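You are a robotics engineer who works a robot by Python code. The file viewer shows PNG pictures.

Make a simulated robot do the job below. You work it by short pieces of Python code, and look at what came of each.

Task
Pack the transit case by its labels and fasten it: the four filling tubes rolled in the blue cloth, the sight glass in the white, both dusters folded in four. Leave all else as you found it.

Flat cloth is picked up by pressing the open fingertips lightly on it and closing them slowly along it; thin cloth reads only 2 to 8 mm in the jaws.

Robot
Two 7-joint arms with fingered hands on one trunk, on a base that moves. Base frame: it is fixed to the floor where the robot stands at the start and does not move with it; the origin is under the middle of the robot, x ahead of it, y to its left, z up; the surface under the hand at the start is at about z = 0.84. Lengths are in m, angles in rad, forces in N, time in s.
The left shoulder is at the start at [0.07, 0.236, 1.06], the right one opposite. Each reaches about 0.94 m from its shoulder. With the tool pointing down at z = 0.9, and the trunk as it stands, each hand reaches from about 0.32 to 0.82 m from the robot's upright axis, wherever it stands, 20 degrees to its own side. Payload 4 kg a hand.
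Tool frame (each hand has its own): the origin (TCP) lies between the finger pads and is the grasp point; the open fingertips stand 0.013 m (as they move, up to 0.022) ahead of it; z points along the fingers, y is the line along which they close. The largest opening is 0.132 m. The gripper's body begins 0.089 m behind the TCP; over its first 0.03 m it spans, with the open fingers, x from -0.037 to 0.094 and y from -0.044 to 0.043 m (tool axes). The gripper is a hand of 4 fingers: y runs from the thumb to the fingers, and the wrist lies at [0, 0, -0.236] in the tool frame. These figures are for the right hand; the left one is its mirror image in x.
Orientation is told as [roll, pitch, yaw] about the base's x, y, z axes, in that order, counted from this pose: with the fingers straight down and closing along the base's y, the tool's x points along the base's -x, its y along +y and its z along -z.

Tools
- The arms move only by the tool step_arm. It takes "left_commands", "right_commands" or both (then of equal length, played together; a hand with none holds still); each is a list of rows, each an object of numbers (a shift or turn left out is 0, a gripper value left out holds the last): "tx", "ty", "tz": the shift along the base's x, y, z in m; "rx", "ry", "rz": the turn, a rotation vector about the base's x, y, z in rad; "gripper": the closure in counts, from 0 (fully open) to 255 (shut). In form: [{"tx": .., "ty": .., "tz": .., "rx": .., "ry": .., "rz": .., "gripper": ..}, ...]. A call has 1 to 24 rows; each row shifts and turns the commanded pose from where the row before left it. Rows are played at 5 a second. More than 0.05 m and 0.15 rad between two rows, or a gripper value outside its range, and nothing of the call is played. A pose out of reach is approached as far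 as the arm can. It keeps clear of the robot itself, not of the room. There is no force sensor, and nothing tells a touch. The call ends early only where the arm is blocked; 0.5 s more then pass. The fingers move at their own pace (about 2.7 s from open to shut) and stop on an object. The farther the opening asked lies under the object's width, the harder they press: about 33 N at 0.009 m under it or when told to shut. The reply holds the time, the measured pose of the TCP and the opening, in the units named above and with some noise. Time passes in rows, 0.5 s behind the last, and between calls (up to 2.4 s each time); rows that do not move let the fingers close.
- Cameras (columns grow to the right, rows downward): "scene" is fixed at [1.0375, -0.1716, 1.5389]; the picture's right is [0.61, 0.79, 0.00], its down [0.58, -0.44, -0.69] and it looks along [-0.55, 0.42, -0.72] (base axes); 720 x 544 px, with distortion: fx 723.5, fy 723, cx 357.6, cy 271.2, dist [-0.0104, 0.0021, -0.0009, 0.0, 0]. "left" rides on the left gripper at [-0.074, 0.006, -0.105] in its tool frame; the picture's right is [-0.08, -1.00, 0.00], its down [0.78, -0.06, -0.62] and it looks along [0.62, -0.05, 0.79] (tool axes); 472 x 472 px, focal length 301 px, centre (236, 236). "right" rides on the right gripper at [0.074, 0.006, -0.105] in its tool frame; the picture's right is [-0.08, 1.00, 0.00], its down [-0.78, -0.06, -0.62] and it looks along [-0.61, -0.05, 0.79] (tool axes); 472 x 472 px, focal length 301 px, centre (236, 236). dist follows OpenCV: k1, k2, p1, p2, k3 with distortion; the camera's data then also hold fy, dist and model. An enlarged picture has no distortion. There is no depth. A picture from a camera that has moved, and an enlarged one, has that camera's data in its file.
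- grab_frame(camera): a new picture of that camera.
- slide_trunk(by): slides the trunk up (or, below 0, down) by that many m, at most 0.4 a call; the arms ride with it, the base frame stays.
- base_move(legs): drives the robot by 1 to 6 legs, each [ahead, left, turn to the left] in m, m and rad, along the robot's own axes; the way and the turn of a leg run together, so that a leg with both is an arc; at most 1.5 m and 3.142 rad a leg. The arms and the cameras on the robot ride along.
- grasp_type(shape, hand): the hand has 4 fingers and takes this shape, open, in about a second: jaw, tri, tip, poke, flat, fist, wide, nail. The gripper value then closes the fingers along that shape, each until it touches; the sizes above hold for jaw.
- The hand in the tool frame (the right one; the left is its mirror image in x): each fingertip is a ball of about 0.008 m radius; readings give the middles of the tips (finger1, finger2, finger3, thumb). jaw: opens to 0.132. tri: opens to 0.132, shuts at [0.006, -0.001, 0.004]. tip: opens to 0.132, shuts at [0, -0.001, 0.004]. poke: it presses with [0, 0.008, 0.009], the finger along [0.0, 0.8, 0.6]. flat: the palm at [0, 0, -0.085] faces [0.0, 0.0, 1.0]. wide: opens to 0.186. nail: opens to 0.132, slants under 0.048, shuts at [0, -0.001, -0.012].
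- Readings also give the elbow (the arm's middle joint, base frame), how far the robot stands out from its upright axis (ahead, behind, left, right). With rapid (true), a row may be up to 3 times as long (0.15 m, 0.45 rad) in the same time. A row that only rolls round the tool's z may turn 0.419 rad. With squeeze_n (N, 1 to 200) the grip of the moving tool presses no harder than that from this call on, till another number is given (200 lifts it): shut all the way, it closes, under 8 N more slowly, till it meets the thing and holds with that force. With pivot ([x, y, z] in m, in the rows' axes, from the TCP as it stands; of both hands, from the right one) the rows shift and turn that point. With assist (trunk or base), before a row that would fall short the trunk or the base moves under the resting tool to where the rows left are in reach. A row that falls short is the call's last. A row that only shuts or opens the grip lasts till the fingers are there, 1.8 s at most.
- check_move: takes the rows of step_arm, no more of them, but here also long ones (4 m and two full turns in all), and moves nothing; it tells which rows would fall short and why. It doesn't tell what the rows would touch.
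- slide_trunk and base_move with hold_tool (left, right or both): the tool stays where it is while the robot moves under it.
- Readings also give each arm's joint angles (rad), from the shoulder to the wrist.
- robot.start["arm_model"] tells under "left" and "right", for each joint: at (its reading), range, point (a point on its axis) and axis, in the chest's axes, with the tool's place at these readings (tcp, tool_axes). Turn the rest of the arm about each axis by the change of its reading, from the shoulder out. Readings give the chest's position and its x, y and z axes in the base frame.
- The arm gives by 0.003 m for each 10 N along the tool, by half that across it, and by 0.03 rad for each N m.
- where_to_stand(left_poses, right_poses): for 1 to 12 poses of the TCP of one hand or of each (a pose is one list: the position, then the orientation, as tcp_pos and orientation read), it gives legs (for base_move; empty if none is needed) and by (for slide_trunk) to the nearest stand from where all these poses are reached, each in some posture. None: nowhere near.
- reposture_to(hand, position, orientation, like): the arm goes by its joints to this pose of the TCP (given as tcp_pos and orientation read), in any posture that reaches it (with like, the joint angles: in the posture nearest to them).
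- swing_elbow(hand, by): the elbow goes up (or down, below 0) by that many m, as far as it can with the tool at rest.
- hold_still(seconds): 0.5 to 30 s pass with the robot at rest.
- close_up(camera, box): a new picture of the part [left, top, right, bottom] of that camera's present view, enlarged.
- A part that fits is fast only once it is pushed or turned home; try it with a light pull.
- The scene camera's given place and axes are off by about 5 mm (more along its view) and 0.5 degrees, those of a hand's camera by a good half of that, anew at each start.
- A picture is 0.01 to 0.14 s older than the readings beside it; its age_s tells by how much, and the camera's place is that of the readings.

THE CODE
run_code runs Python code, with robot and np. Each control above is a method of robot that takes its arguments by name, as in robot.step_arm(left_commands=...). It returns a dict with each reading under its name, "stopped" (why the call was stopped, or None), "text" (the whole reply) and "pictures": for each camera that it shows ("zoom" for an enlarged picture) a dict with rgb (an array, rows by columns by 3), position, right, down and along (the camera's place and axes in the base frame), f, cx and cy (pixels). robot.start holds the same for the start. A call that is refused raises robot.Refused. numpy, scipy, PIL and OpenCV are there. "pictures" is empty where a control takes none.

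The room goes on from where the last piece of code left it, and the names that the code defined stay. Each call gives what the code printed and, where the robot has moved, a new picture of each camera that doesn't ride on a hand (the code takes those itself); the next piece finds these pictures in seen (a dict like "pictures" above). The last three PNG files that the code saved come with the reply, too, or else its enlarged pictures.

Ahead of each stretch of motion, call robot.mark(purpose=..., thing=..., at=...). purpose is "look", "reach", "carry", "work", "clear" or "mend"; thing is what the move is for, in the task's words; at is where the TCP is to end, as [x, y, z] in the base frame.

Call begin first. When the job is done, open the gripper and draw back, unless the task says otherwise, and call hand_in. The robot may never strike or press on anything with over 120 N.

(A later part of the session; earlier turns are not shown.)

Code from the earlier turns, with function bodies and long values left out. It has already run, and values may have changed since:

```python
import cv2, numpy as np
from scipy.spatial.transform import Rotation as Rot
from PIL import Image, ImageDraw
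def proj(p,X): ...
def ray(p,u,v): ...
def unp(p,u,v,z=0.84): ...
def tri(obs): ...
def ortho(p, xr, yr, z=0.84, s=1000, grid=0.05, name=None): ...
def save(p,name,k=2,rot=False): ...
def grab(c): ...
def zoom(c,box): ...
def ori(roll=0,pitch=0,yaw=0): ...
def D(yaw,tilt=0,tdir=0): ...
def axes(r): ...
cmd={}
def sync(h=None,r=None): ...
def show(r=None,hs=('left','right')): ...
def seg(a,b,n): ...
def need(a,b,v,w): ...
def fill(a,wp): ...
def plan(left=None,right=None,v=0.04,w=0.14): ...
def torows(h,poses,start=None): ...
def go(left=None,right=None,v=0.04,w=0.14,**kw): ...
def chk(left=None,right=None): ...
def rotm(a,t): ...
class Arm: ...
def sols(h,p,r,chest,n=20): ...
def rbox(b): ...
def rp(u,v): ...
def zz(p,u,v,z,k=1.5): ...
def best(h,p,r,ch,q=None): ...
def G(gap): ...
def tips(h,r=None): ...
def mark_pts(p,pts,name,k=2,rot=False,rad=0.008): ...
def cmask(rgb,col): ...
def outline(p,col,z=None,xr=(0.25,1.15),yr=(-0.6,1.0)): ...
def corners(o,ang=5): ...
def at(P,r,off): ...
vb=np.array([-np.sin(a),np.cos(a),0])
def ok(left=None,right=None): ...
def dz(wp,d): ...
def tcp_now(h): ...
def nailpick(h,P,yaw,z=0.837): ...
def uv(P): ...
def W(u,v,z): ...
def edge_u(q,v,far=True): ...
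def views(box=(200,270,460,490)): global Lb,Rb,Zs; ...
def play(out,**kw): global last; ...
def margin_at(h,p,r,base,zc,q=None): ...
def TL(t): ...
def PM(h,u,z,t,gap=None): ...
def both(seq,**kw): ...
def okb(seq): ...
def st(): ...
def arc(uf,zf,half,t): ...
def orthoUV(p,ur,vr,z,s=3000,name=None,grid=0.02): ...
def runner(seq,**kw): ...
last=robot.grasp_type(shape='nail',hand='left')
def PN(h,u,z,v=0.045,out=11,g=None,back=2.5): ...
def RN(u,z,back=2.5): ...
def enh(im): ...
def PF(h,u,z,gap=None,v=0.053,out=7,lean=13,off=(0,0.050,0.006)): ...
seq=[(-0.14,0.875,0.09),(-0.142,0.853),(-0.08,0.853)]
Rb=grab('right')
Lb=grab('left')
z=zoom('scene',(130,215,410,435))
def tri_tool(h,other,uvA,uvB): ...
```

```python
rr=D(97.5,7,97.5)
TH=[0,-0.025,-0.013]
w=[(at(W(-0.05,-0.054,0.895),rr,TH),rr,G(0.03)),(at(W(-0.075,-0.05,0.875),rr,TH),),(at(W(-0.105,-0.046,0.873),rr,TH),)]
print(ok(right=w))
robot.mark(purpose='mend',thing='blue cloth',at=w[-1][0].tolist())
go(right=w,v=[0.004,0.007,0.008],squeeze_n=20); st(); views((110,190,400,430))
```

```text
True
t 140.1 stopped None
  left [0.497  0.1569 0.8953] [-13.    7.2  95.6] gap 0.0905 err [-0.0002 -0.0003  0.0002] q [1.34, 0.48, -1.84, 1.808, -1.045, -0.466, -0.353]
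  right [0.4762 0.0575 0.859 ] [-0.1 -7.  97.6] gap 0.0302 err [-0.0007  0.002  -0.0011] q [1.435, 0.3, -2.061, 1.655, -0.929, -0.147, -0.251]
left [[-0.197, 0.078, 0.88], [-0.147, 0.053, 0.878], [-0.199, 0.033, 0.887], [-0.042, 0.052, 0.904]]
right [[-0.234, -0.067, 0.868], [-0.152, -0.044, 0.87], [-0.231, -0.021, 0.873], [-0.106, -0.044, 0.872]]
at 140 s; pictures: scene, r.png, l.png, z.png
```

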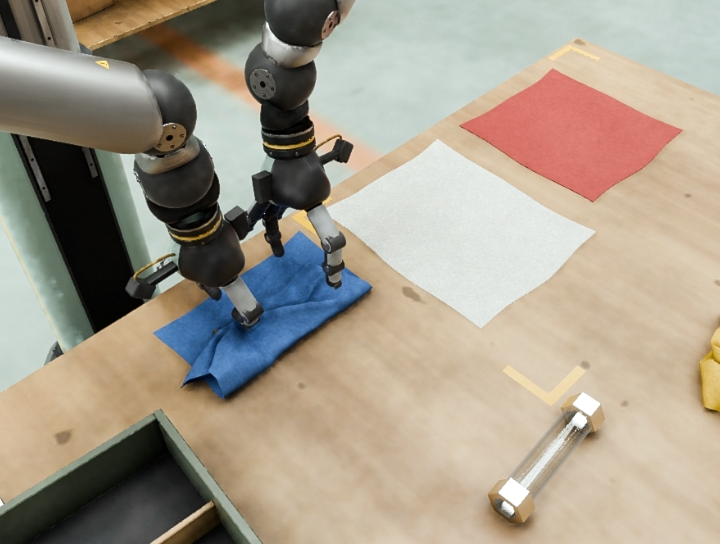

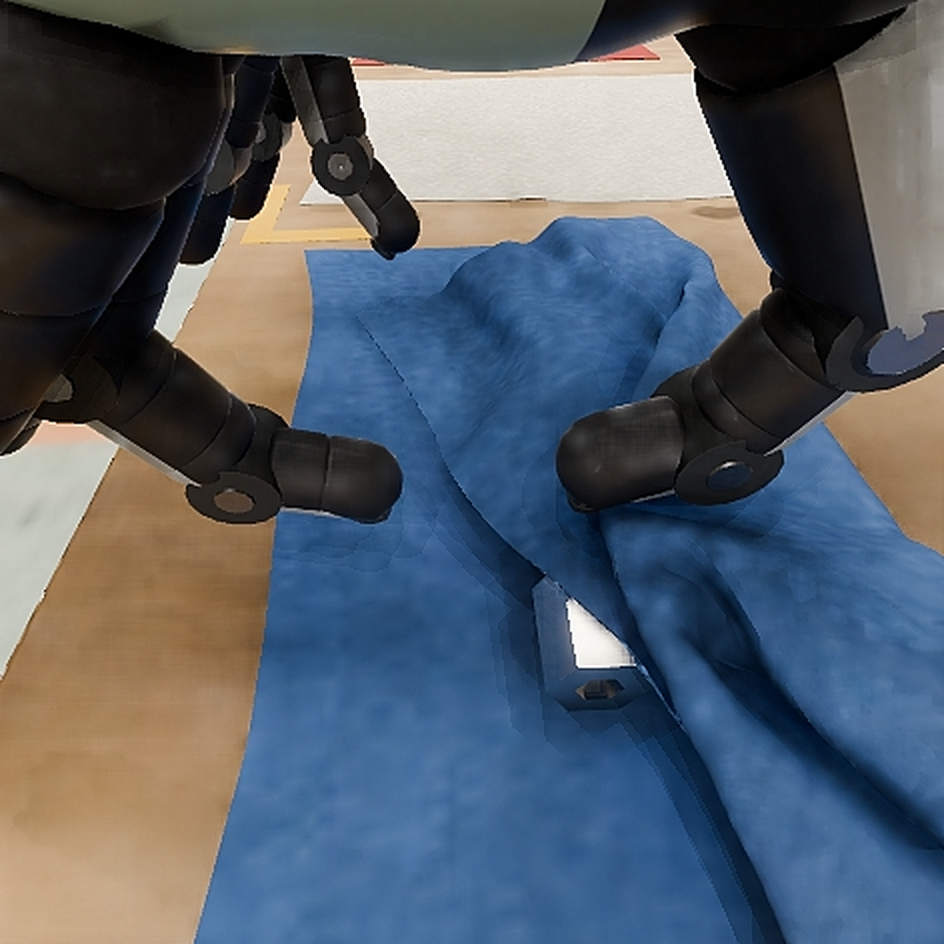

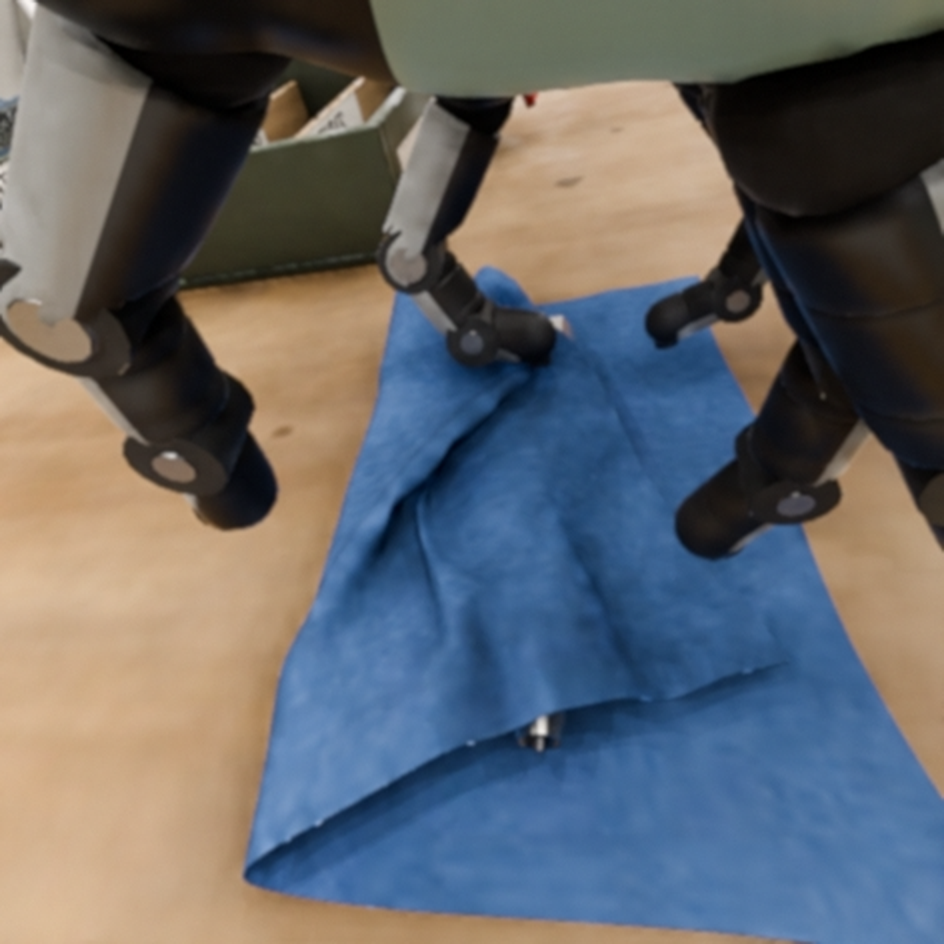

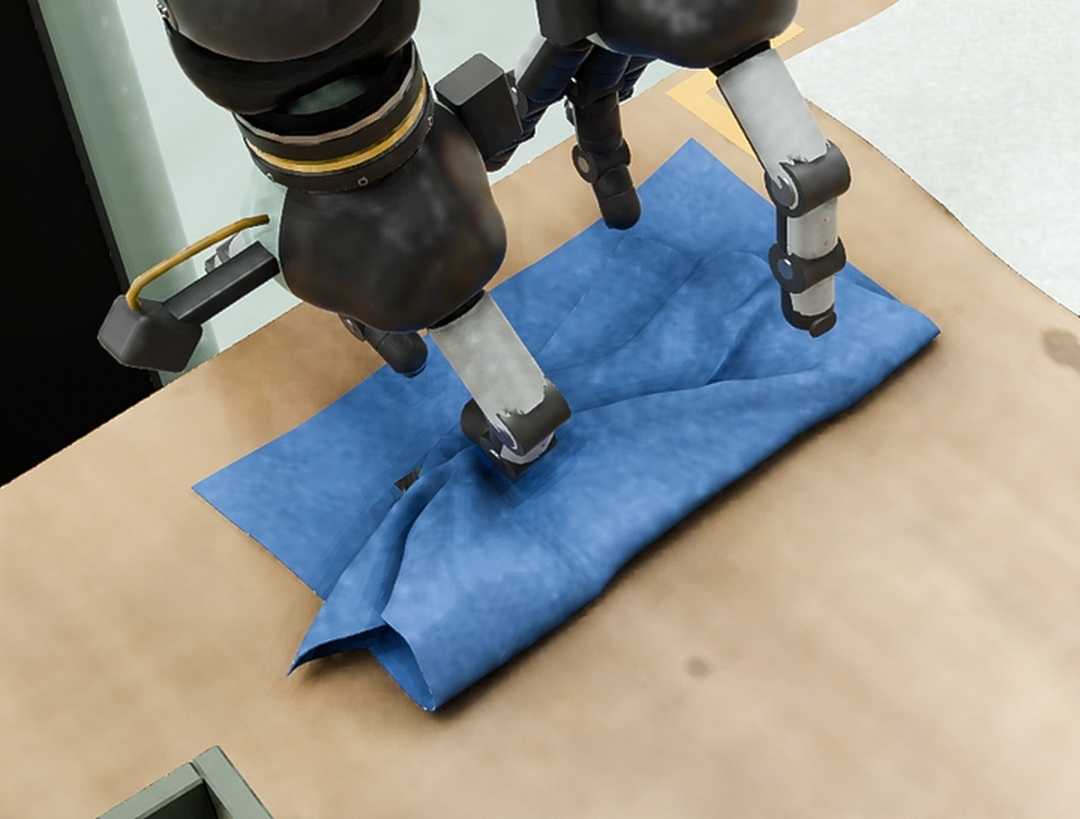

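```python
pl=cmd['left'][0]
w=[(at(W(-0.109,-0.046,0.8635),rr,TH),),(at(W(-0.113,-0.022,0.8635),rr,TH),),(at(W(-0.118,-0.018,0.878),rr,TH),)]
wl=[(pl+0.012*vb,),(pl+0.036*vb,),(pl+0.04*vb,)]
print(ok(wl,w))
go(wl[:2],w[:2],v=[0.005,0.005]); show(hs=['right'])
go(wl[2:],w[2:],v=0.007); st(); views((110,190,400,430))
```

```text
True
t 142.2 stopped None
  right [0.4673 0.0776 0.8519] [-0.2 -7.  97.5] gap 0.0294 err [ 0.0015 -0.0006  0.0013] q [1.407, 0.243, -2.049, 1.621, -0.935, -0.168, -0.223]
t 143.3 stopped None
  left [0.4929 0.1968 0.8988] [-13.2   7.1  96. ] gap 0.0905 err [ 0.0009 -0.      0.0037] q [1.346, 0.586, -1.847, 1.859, -1.021, -0.464, -0.414]
  right [0.4606 0.0838 0.8655] [-0.2 -7.  97.5] gap 0.0302 err [0.0002 0.0022 0.0004] q [1.426, 0.243, -2.03, 1.656, -0.965, -0.164, -0.19]
left [[-0.196, 0.118, 0.883], [-0.146, 0.092, 0.881], [-0.198, 0.073, 0.89], [-0.041, 0.093, 0.908]]
right [[-0.246, -0.038, 0.874], [-0.164, -0.016, 0.876], [-0.243, 0.007, 0.879], [-0.118, -0.016, 0.877]]
at 143 s; pictures: scene, r.png, l.png, z.png
```

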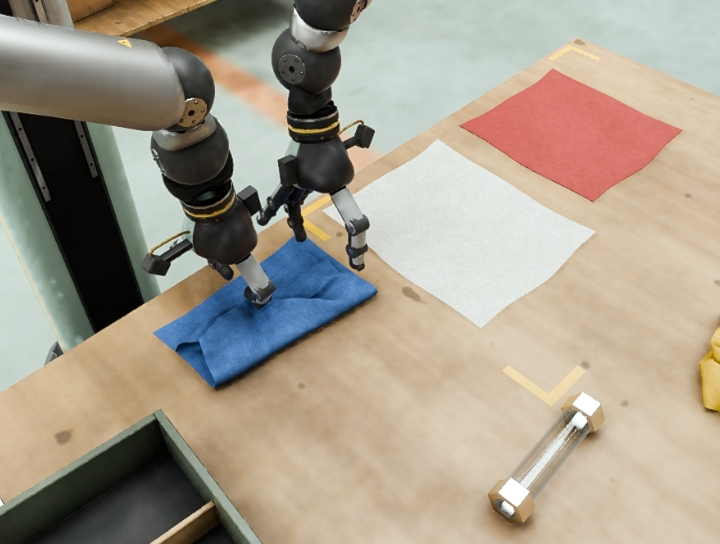

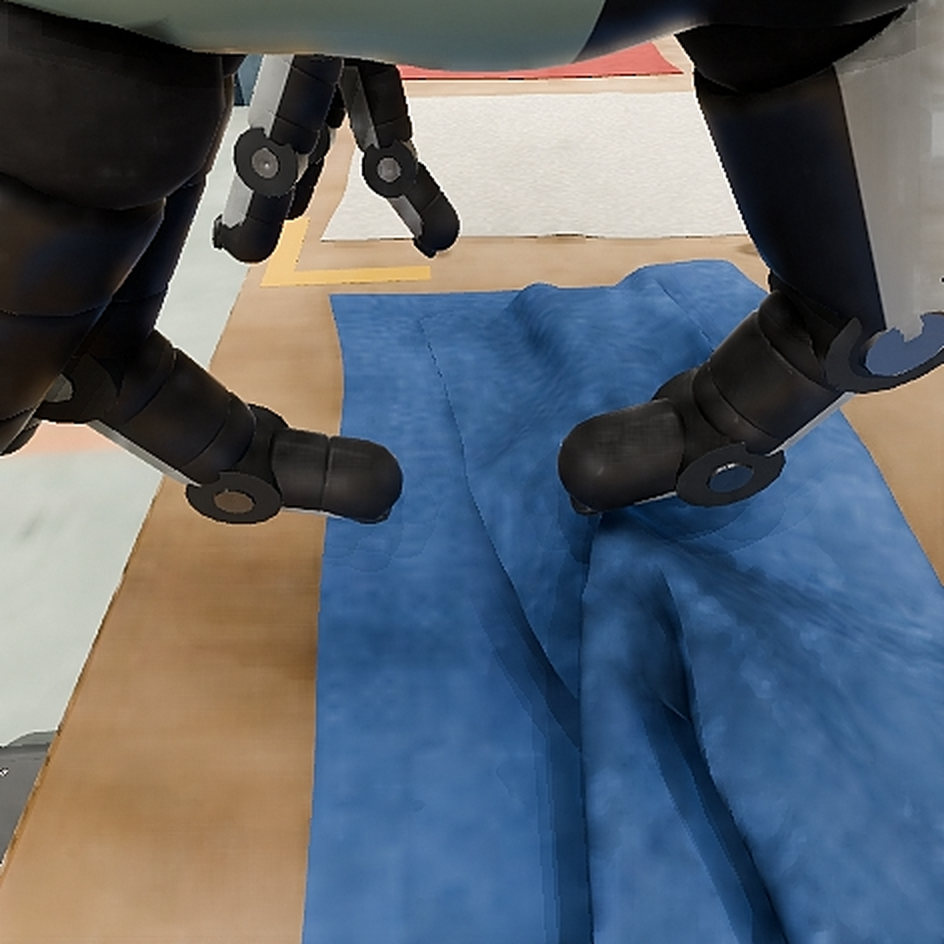

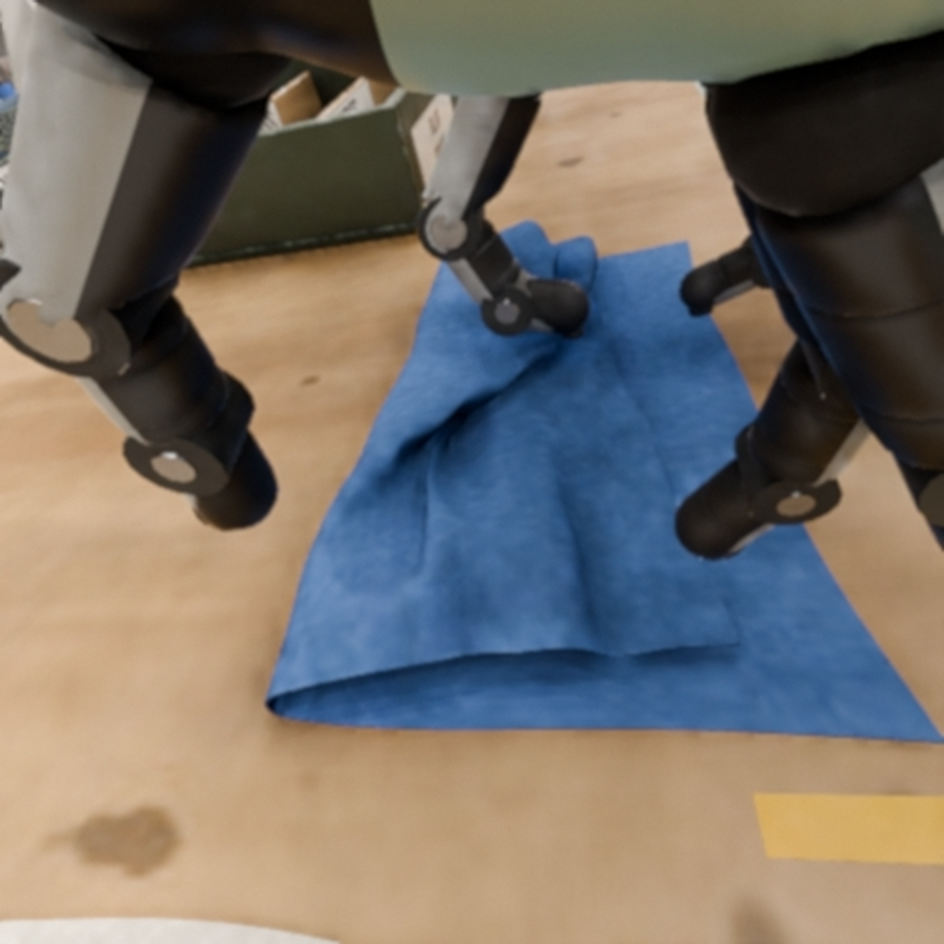

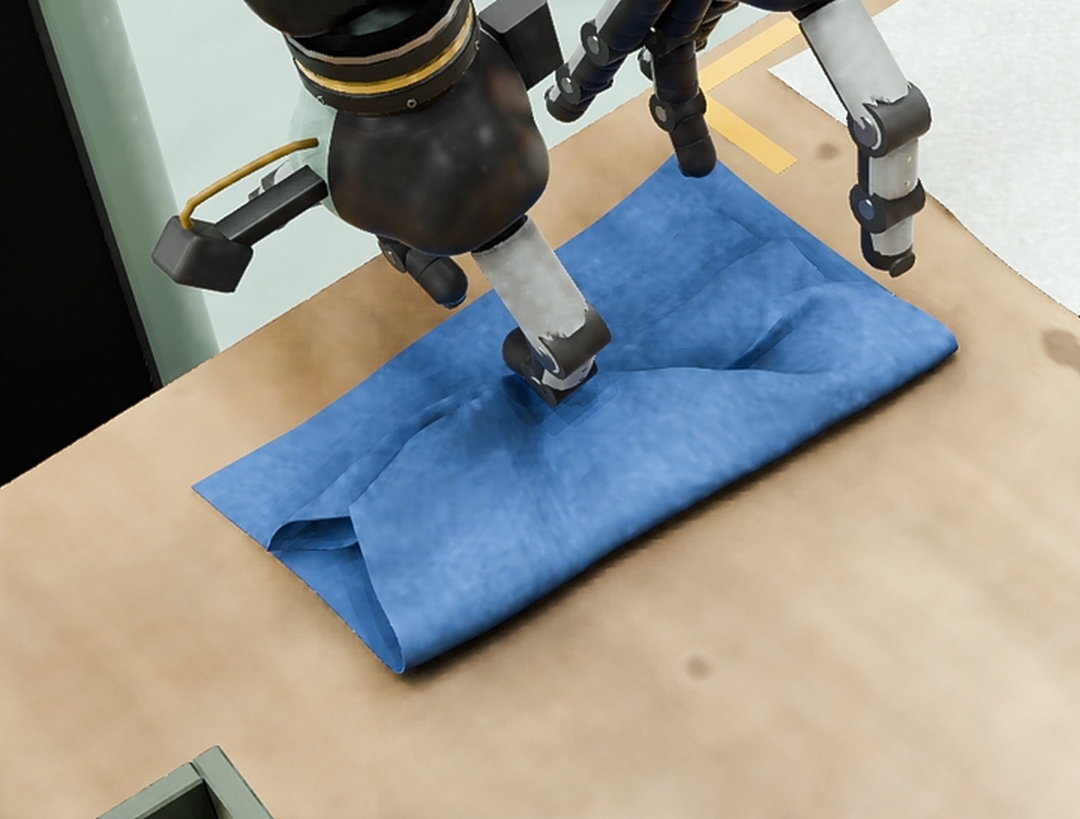

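```python
z=zoom('left',rbox((480,250,640,410))); save(z,'l.png',rot=True)
z=zoom('right',rbox((520,420,700,600))); save(z,'r.png',rot=True)
```

```text
at 143 s; pictures: l.png, r.png
```

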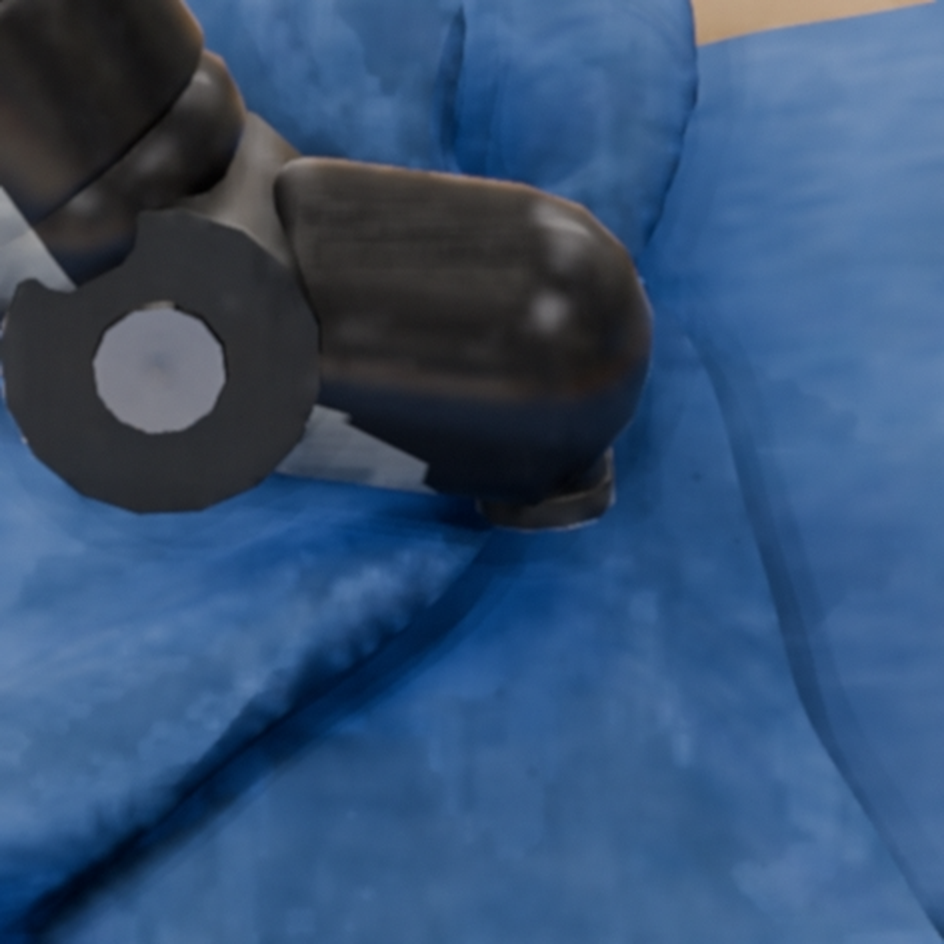

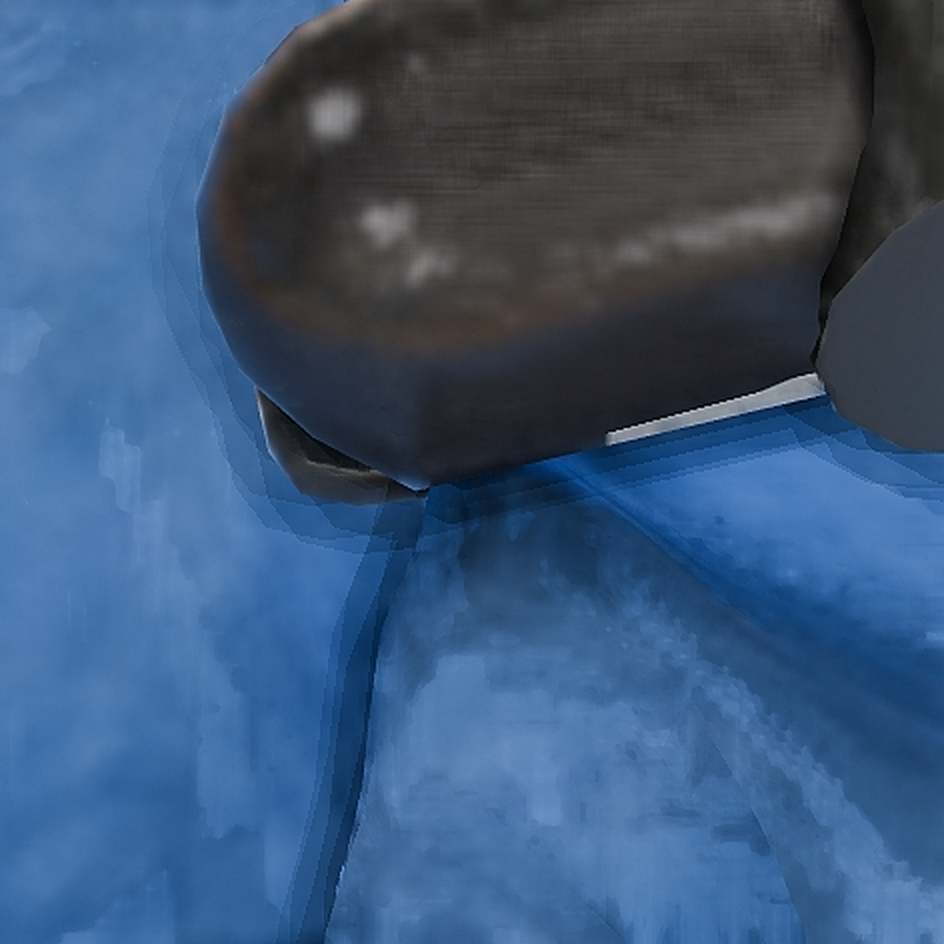

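```python
print(last['left_fingertips'])
rl=D(97.5,3,187.5); THL=np.array(last['left_fingertips'][3])
pin=at(W(-0.050,0.102,0.8475),rl,THL)
r5=D(150)
wl=[(pin+[0,0,0.03],rl),(pin,)]
w=[(at(W(-0.115,-0.025,0.878),r5,TH),r5),(at(W(-0.113,-0.03,0.878),r5,TH),)]
w2=[(at(W(-0.116,-0.066,0.882),r5,TH),)]
k=ok(wl+[(pin,)],w+w2); print(k)
if k is True:
    robot.mark(purpose='mend',thing='blue cloth',at=w2[-1][0].tolist())
    go(wl,w,v=[0.012,0.008]); st()
    go(right=w2,v=0.006); st(); views((110,190,400,430))
```

```text
[[-0.0234, 0.1009, -0.0104], [0.0003, 0.0527, 0.0059], [0.0224, 0.1018, -0.012], [0.0004, -0.0554, 0.0039]]
True
t 145.8 stopped None
  left [0.4843 0.2049 0.8572] [ 2.8  0.4 97.5] gap 0.0905 err [0.0019 0.0006 0.0029] q [1.333, 0.405, -1.876, 1.531, -1.178, -0.161, -0.45]
  right [0.478  0.0515 0.8652] [  0.1  -0.2 149.8] gap 0.0298 err [-0.0014  0.0011  0.0002] q [1.541, 0.166, -2.183, 1.627, -0.951, -0.063, -1.035]
left [[-0.203, 0.126, 0.872], [-0.156, 0.102, 0.854], [-0.204, 0.08, 0.874], [-0.05, 0.102, 0.851]]
right [[-0.175, -0.145, 0.877], [-0.142, -0.066, 0.876], [-0.209, -0.114, 0.877], [-0.114, -0.029, 0.877]]
t 147.5 stopped None
  left [0.4841 0.2051 0.8572] [ 2.7  0.4 97.4] gap 0.0909 err [0.0017 0.0008 0.0029] q [1.333, 0.407, -1.876, 1.534, -1.176, -0.162, -0.45]
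  right [0.4811 0.0144 0.8687] [ -0.1  -0.2 149.8] gap 0.0299 err [-0.      0.0001 -0.0003] q [1.56, 0.262, -2.206, 1.7, -0.934, -0.087, -1.073]
left [[-0.204, 0.127, 0.872], [-0.156, 0.103, 0.854], [-0.205, 0.081, 0.874], [-0.048, 0.103, 0.852]]
right [[-0.176, -0.182, 0.881], [-0.144, -0.103, 0.88], [-0.211, -0.152, 0.88], [-0.115, -0.065, 0.881]]
at 148 s; pictures: scene, r.png, l.png, z.png
```

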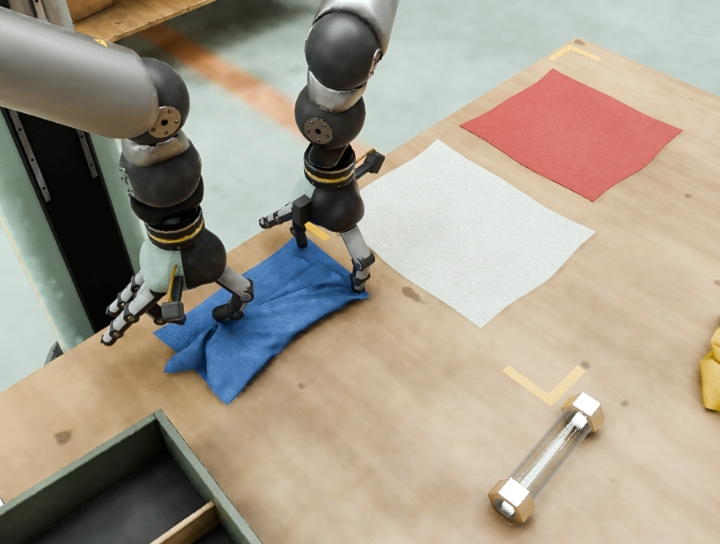

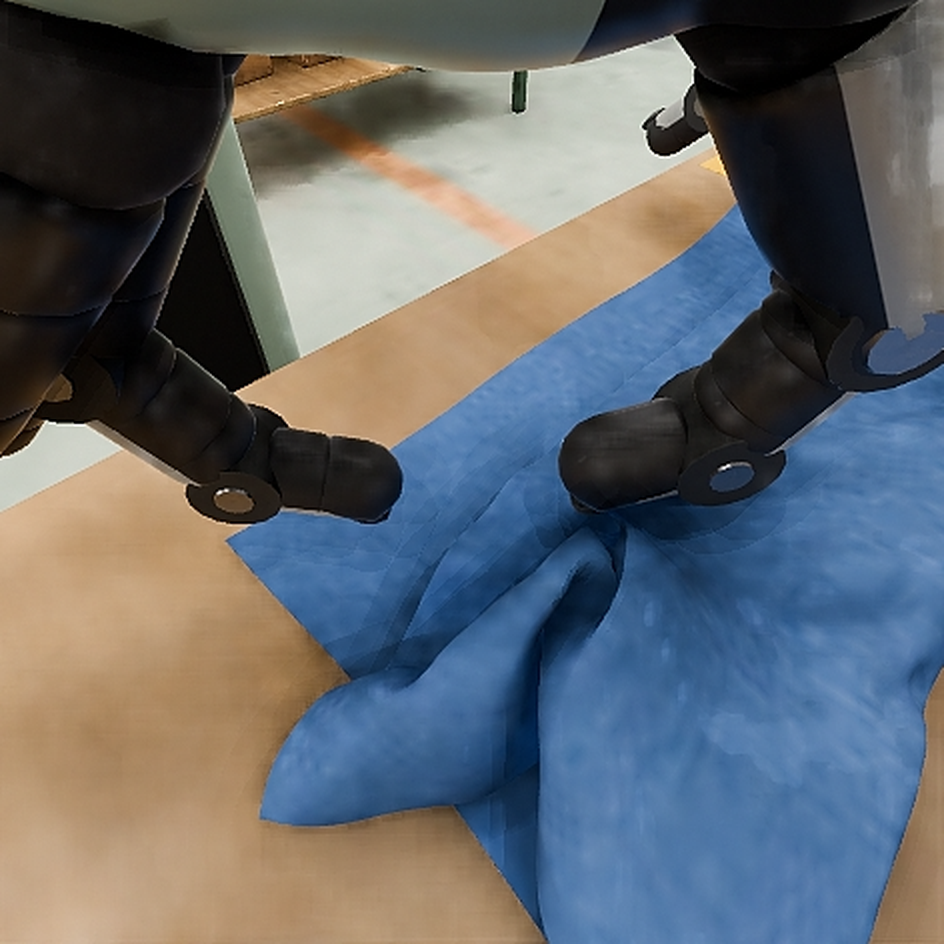

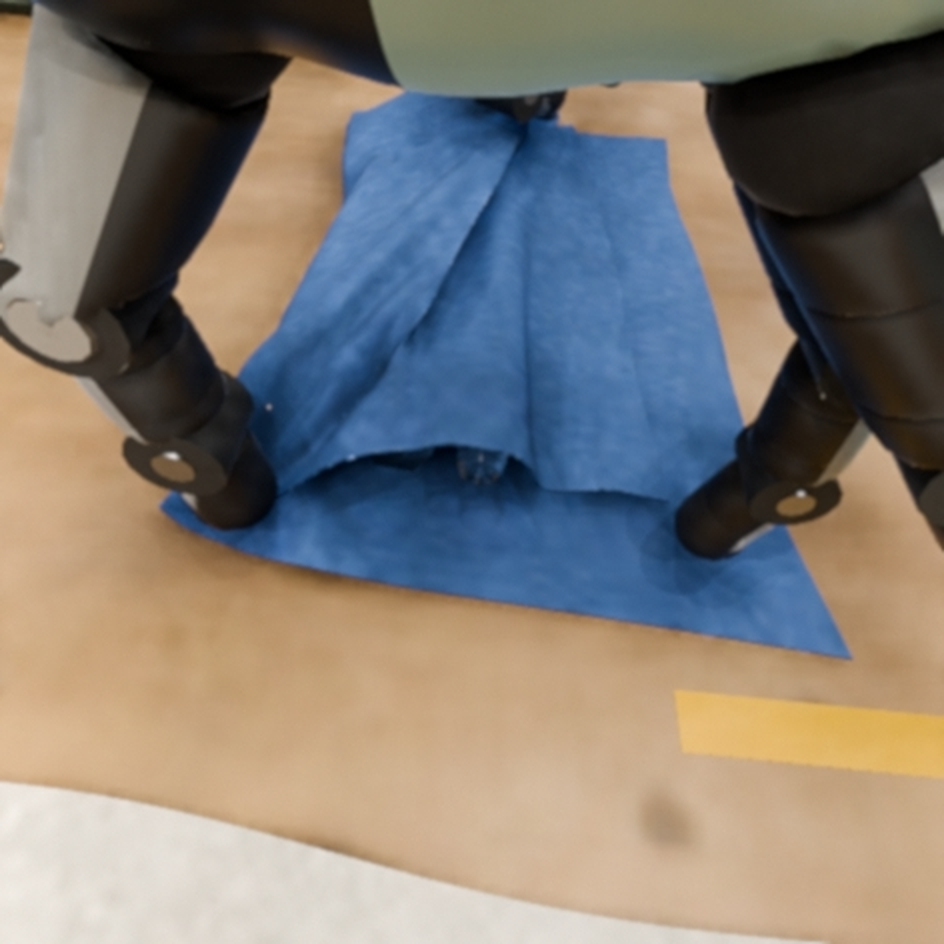

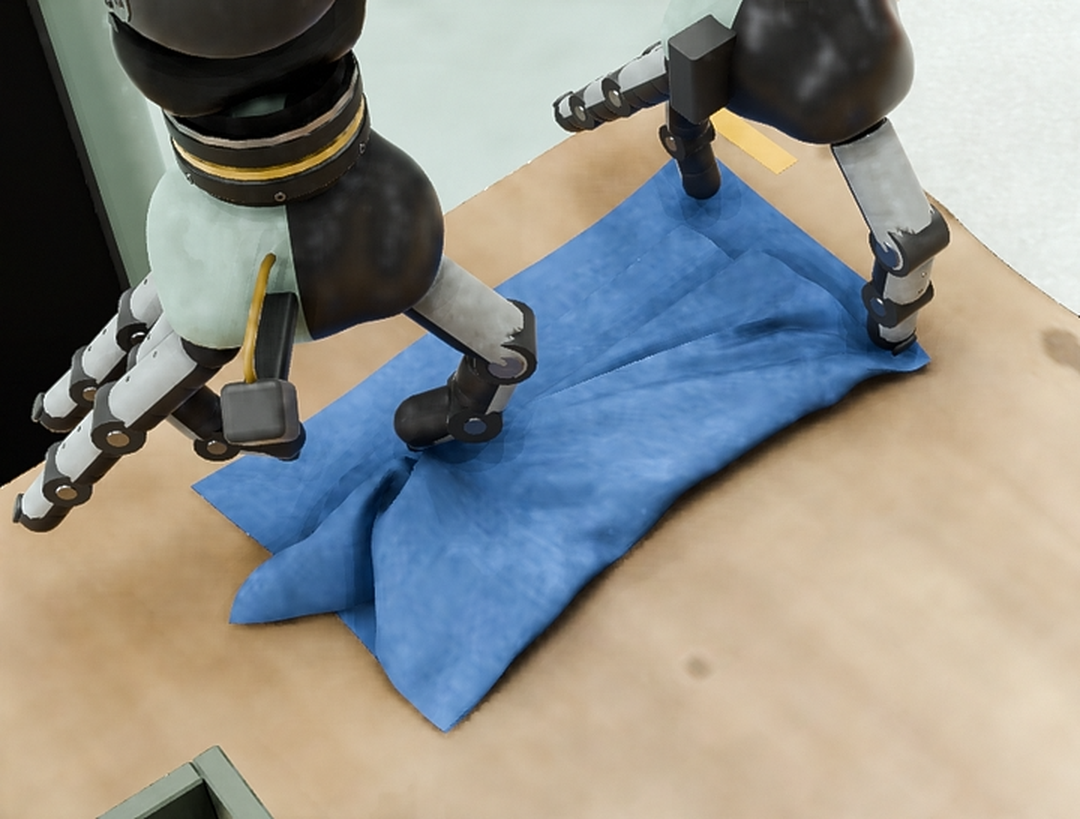

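```python
go(right=[(at(W(-0.121,-0.081,0.884),r5,TH),)],v=0.005); st(); views((110,190,400,430))
```

```text
t 148.8 stopped None
  left [0.4831 0.2052 0.8559] [ 2.8  0.4 97.5] gap 0.091 err [0.0007 0.0009 0.0016] q [1.332, 0.405, -1.876, 1.529, -1.176, -0.161, -0.452]
  right [ 0.4785 -0.001   0.8703] [  0.1  -0.2 149.8] gap 0.0297 err [ 0.0004  0.0003 -0.0007] q [1.531, 0.326, -2.159, 1.735, -0.979, -0.129, -1.107]
left [[-0.205, 0.127, 0.871], [-0.157, 0.103, 0.853], [-0.205, 0.081, 0.873], [-0.049, 0.103, 0.851]]
right [[-0.181, -0.197, 0.882], [-0.149, -0.118, 0.881], [-0.215, -0.167, 0.882], [-0.121, -0.083, 0.884]]
at 149 s; pictures: scene, r.png, l.png, z.png
```

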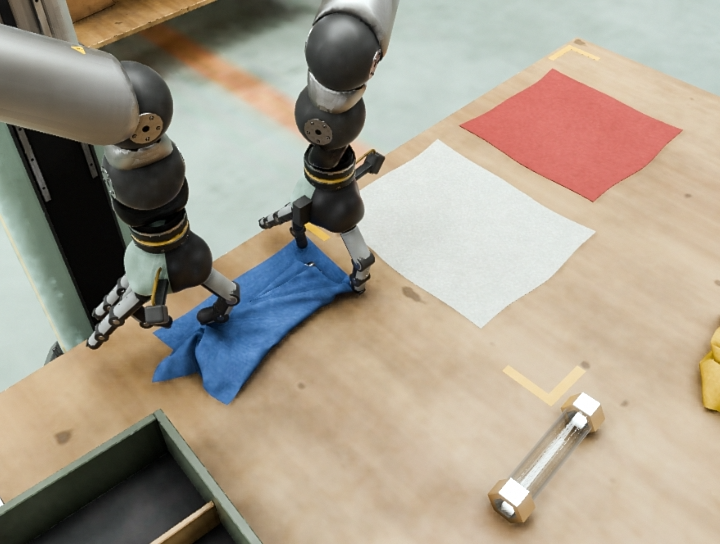

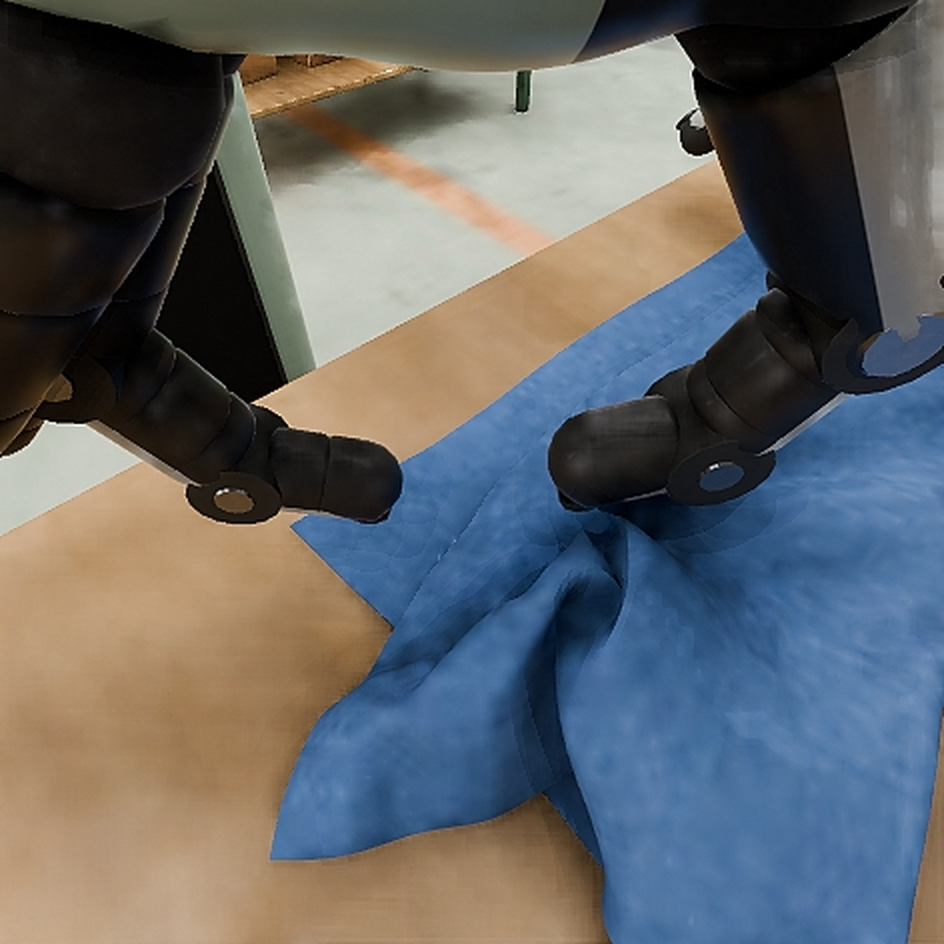

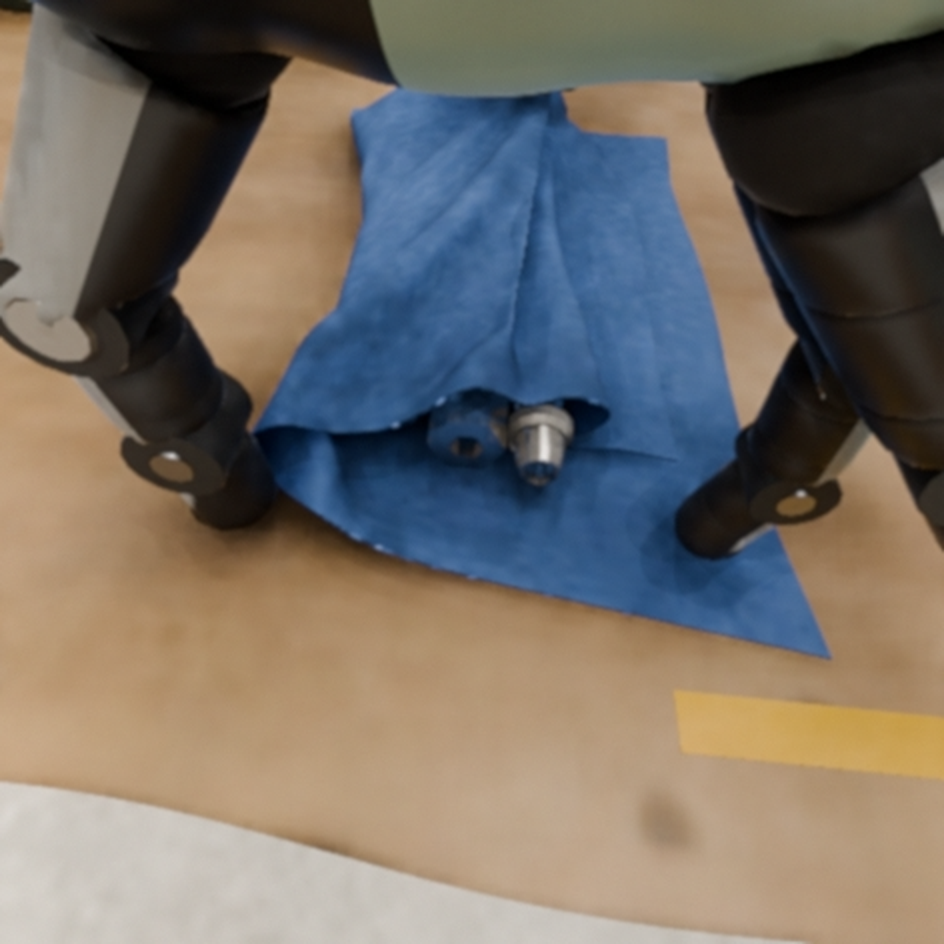

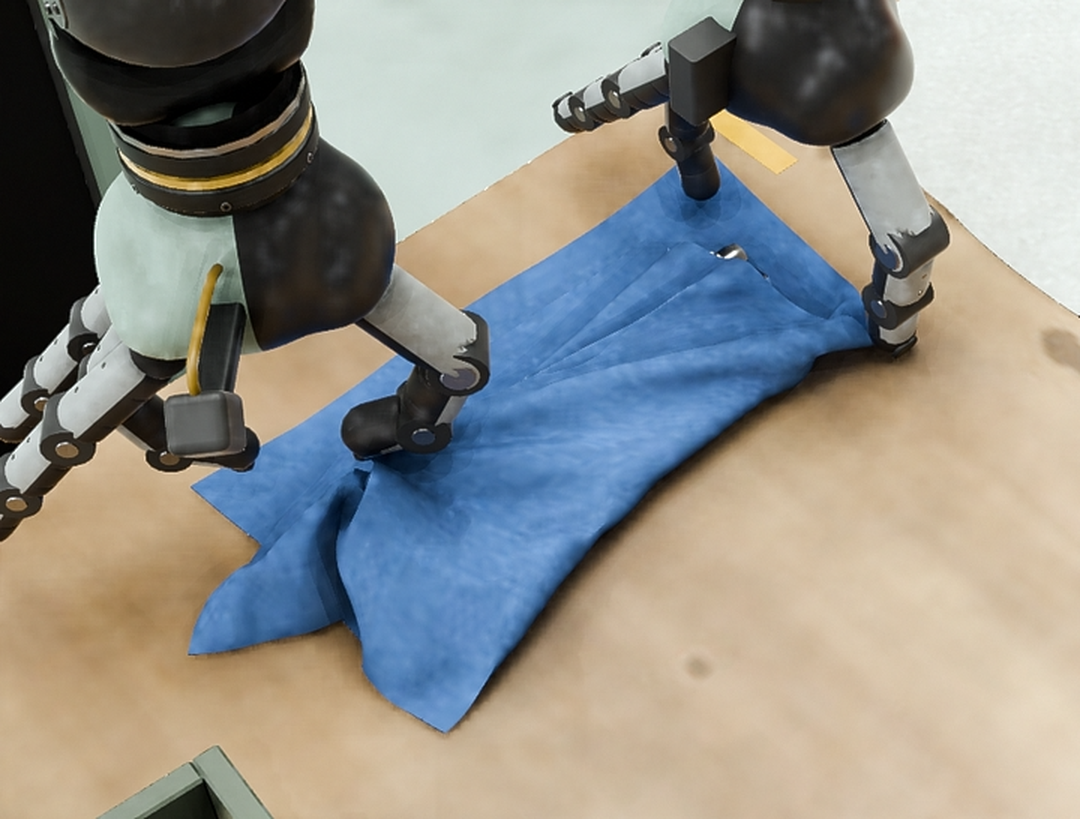

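```python
S=grab('scene'); save(S,'s.png',1.5)
R=grab('right'); L=grab('left')
save(R,'r.png',2,True) if False else None
print(cmd)
print(last.keys())
```

```text
{'left': [array([0.4824, 0.2043, 0.8543]), Rotation.from_matrix(array([[-0.1305, -0.9901,  0.0519],
                            [ 0.9914, -0.1303,  0.0068],
                            [ 0.    ,  0.0523,  0.9986]])), 81.13636363636365], 'right': [array([ 0.4781, -0.0013,  0.871 ]), Rotation.from_matrix(array([[-0.866, -0.5  ,  0.   ],
                            [ 0.5  , -0.866,  0.   ],
                            [ 0.   ,  0.   ,  1.   ]])), 197.04545454545453]}
dict_keys(['stopped', 'text', 'clock', 'left_tcp_pos', 'left_orientation', 'left_finger_gap', 'left_shape', 'left_fingertips', 'left_joint angles', 'left_elbow', 'right_tcp_pos', 'right_orientation', 'right_finger_gap', 'right_shape', 'right_fingertips', 'right_joint angles', 'right_elbow', "right joints allow a turn about the tool's z of", 'trunk travel left (down, up)', 'robot x, y, heading', 'stands out', 'chest position', 'chest axes', 'pictures'])
at 149 s; pictures: s.png
```

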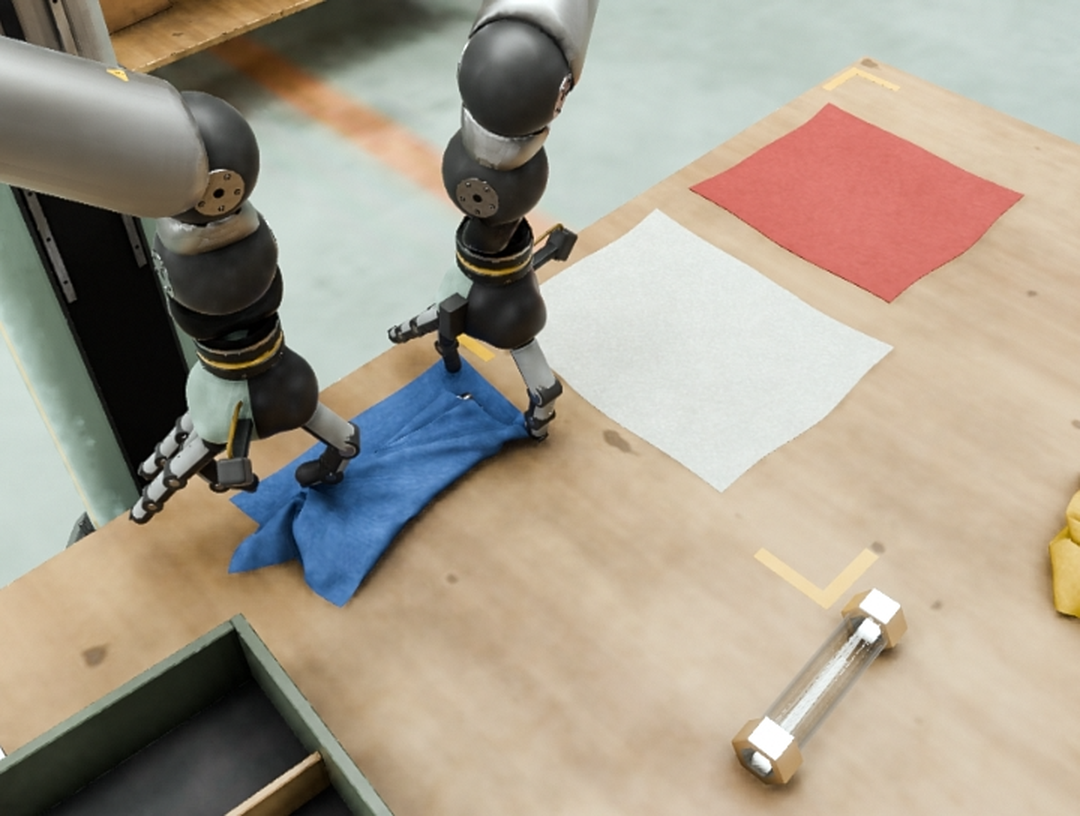

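```python
views((130,220,390,430))
print(last['right_fingertips'], tips('right'), uv(tips('right')))
print(last['left_fingertips'], tips('left'), uv(tips('left')))
```

```text
[[0.0229, 0.1038, -0.0121], [0.0005, 0.0217, -0.0111], [-0.0228, 0.1008, -0.0117], [0.0004, -0.023, -0.0133]] [[ 0.4462 -0.1023  0.8824]
 [ 0.4681 -0.02    0.8814]
 [ 0.4082 -0.0767  0.8822]
 [ 0.4905  0.0187  0.8836]] [[-0.1811 -0.1968]
 [-0.1486 -0.1181]
 [-0.2154 -0.1665]
 [-0.1214 -0.0827]]
[[-0.0234, 0.1009, -0.0104], [0.0003, 0.0527, 0.0059], [0.0224, 0.1018, -0.012], [-0.0001, -0.0553, 0.0025]] [[0.3806 0.2154 0.871 ]
 [0.4307 0.198  0.8525]
 [0.3858 0.1699 0.8729]
 [0.5377 0.2125 0.8507]] [[-0.2046  0.1267]
 [-0.1572  0.1029]
 [-0.2054  0.0809]
 [-0.0492  0.1033]]
at 149 s; pictures: r.png, l.png, z.png
```

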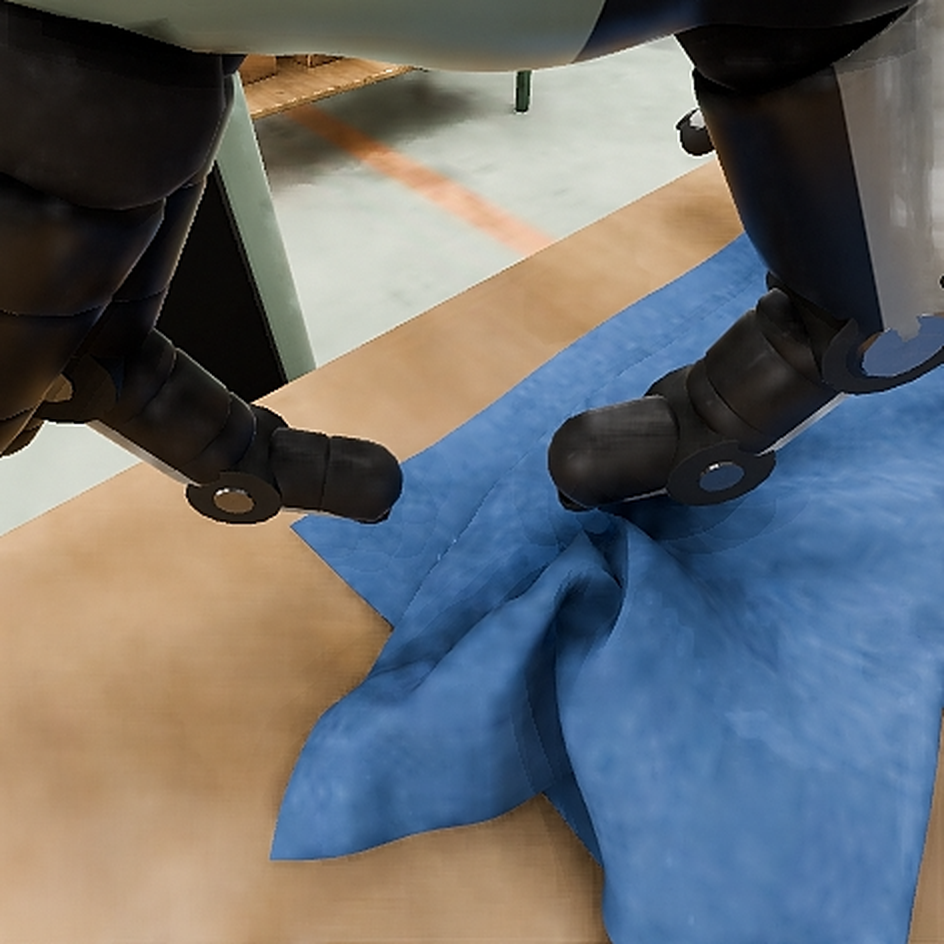

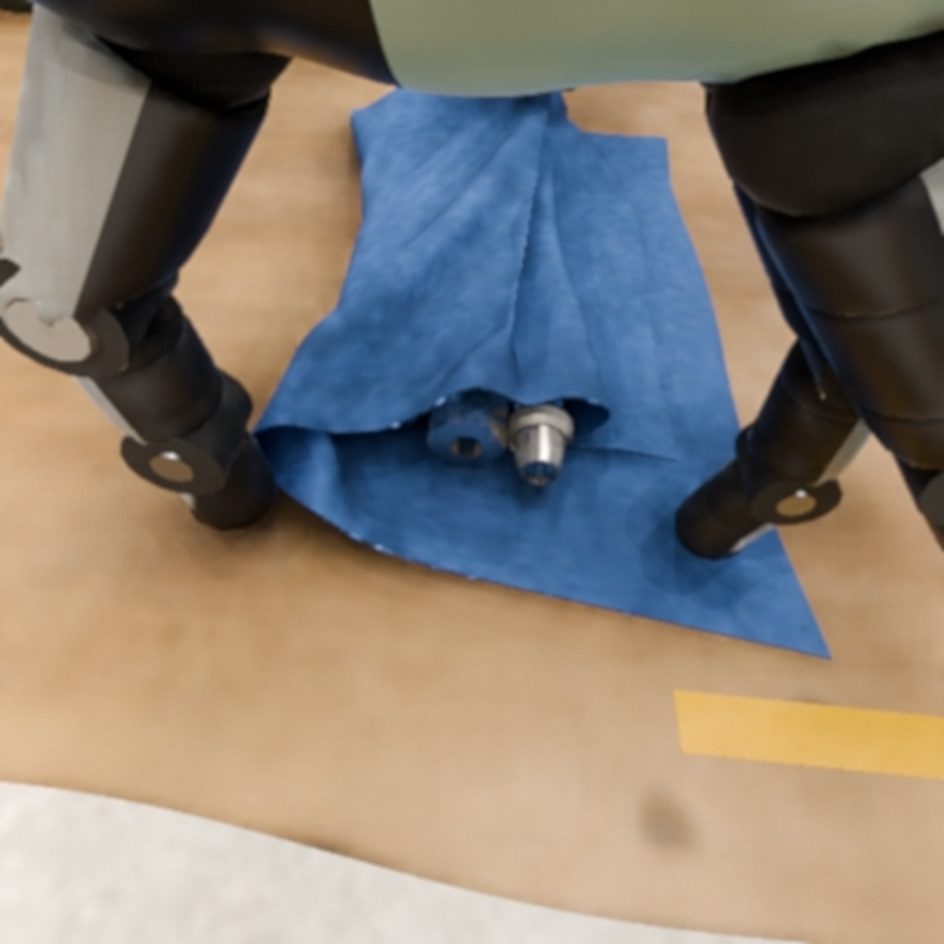

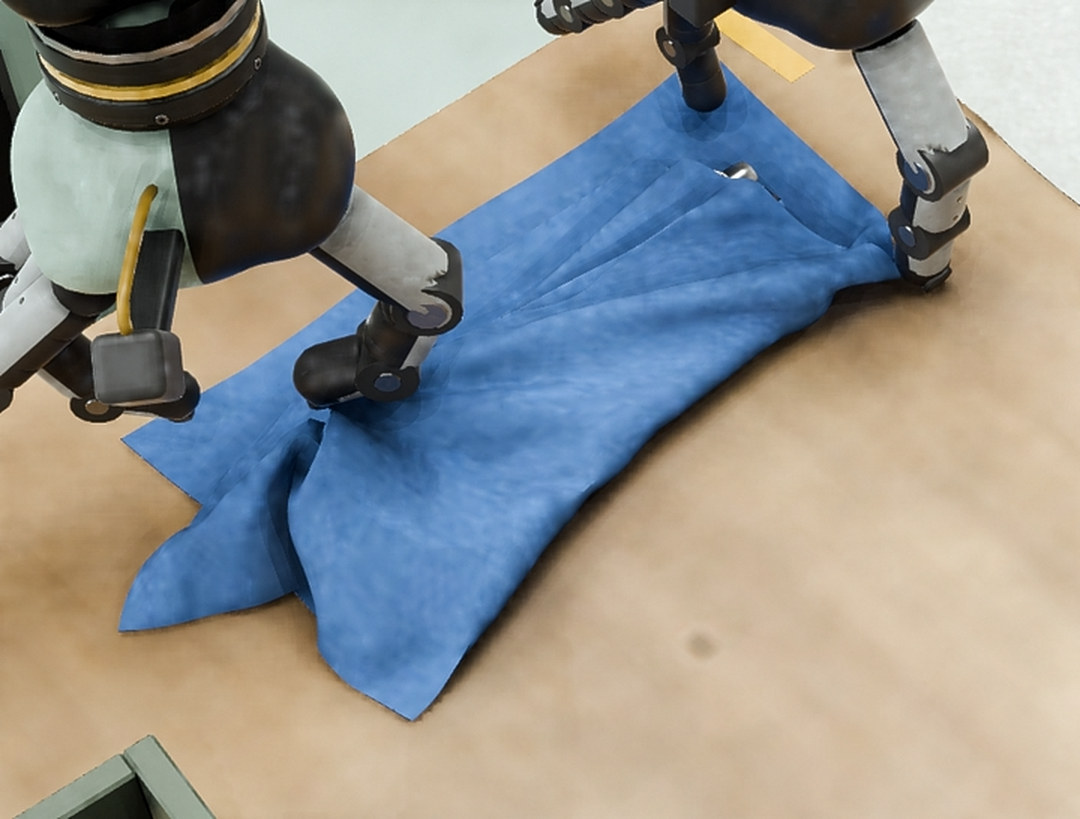

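```python
Z1=zoom('right',rbox((520,420,700,600)))
im=np.clip((Z1['rgb'][::-1,::-1]/255.)**0.55*255,0,255).astype(np.uint8); Image.fromarray(im).resize((900,900),Image.LANCZOS).save('a.png')
Z2=zoom('scene',(185,295,245,340))
im=np.clip((Z2['rgb']/255.)**0.55*255,0,255).astype(np.uint8); Image.fromarray(im).resize((1080,810),Image.LANCZOS).save('b.png')
```

```text
at 149 s; pictures: a.png, b.png
```

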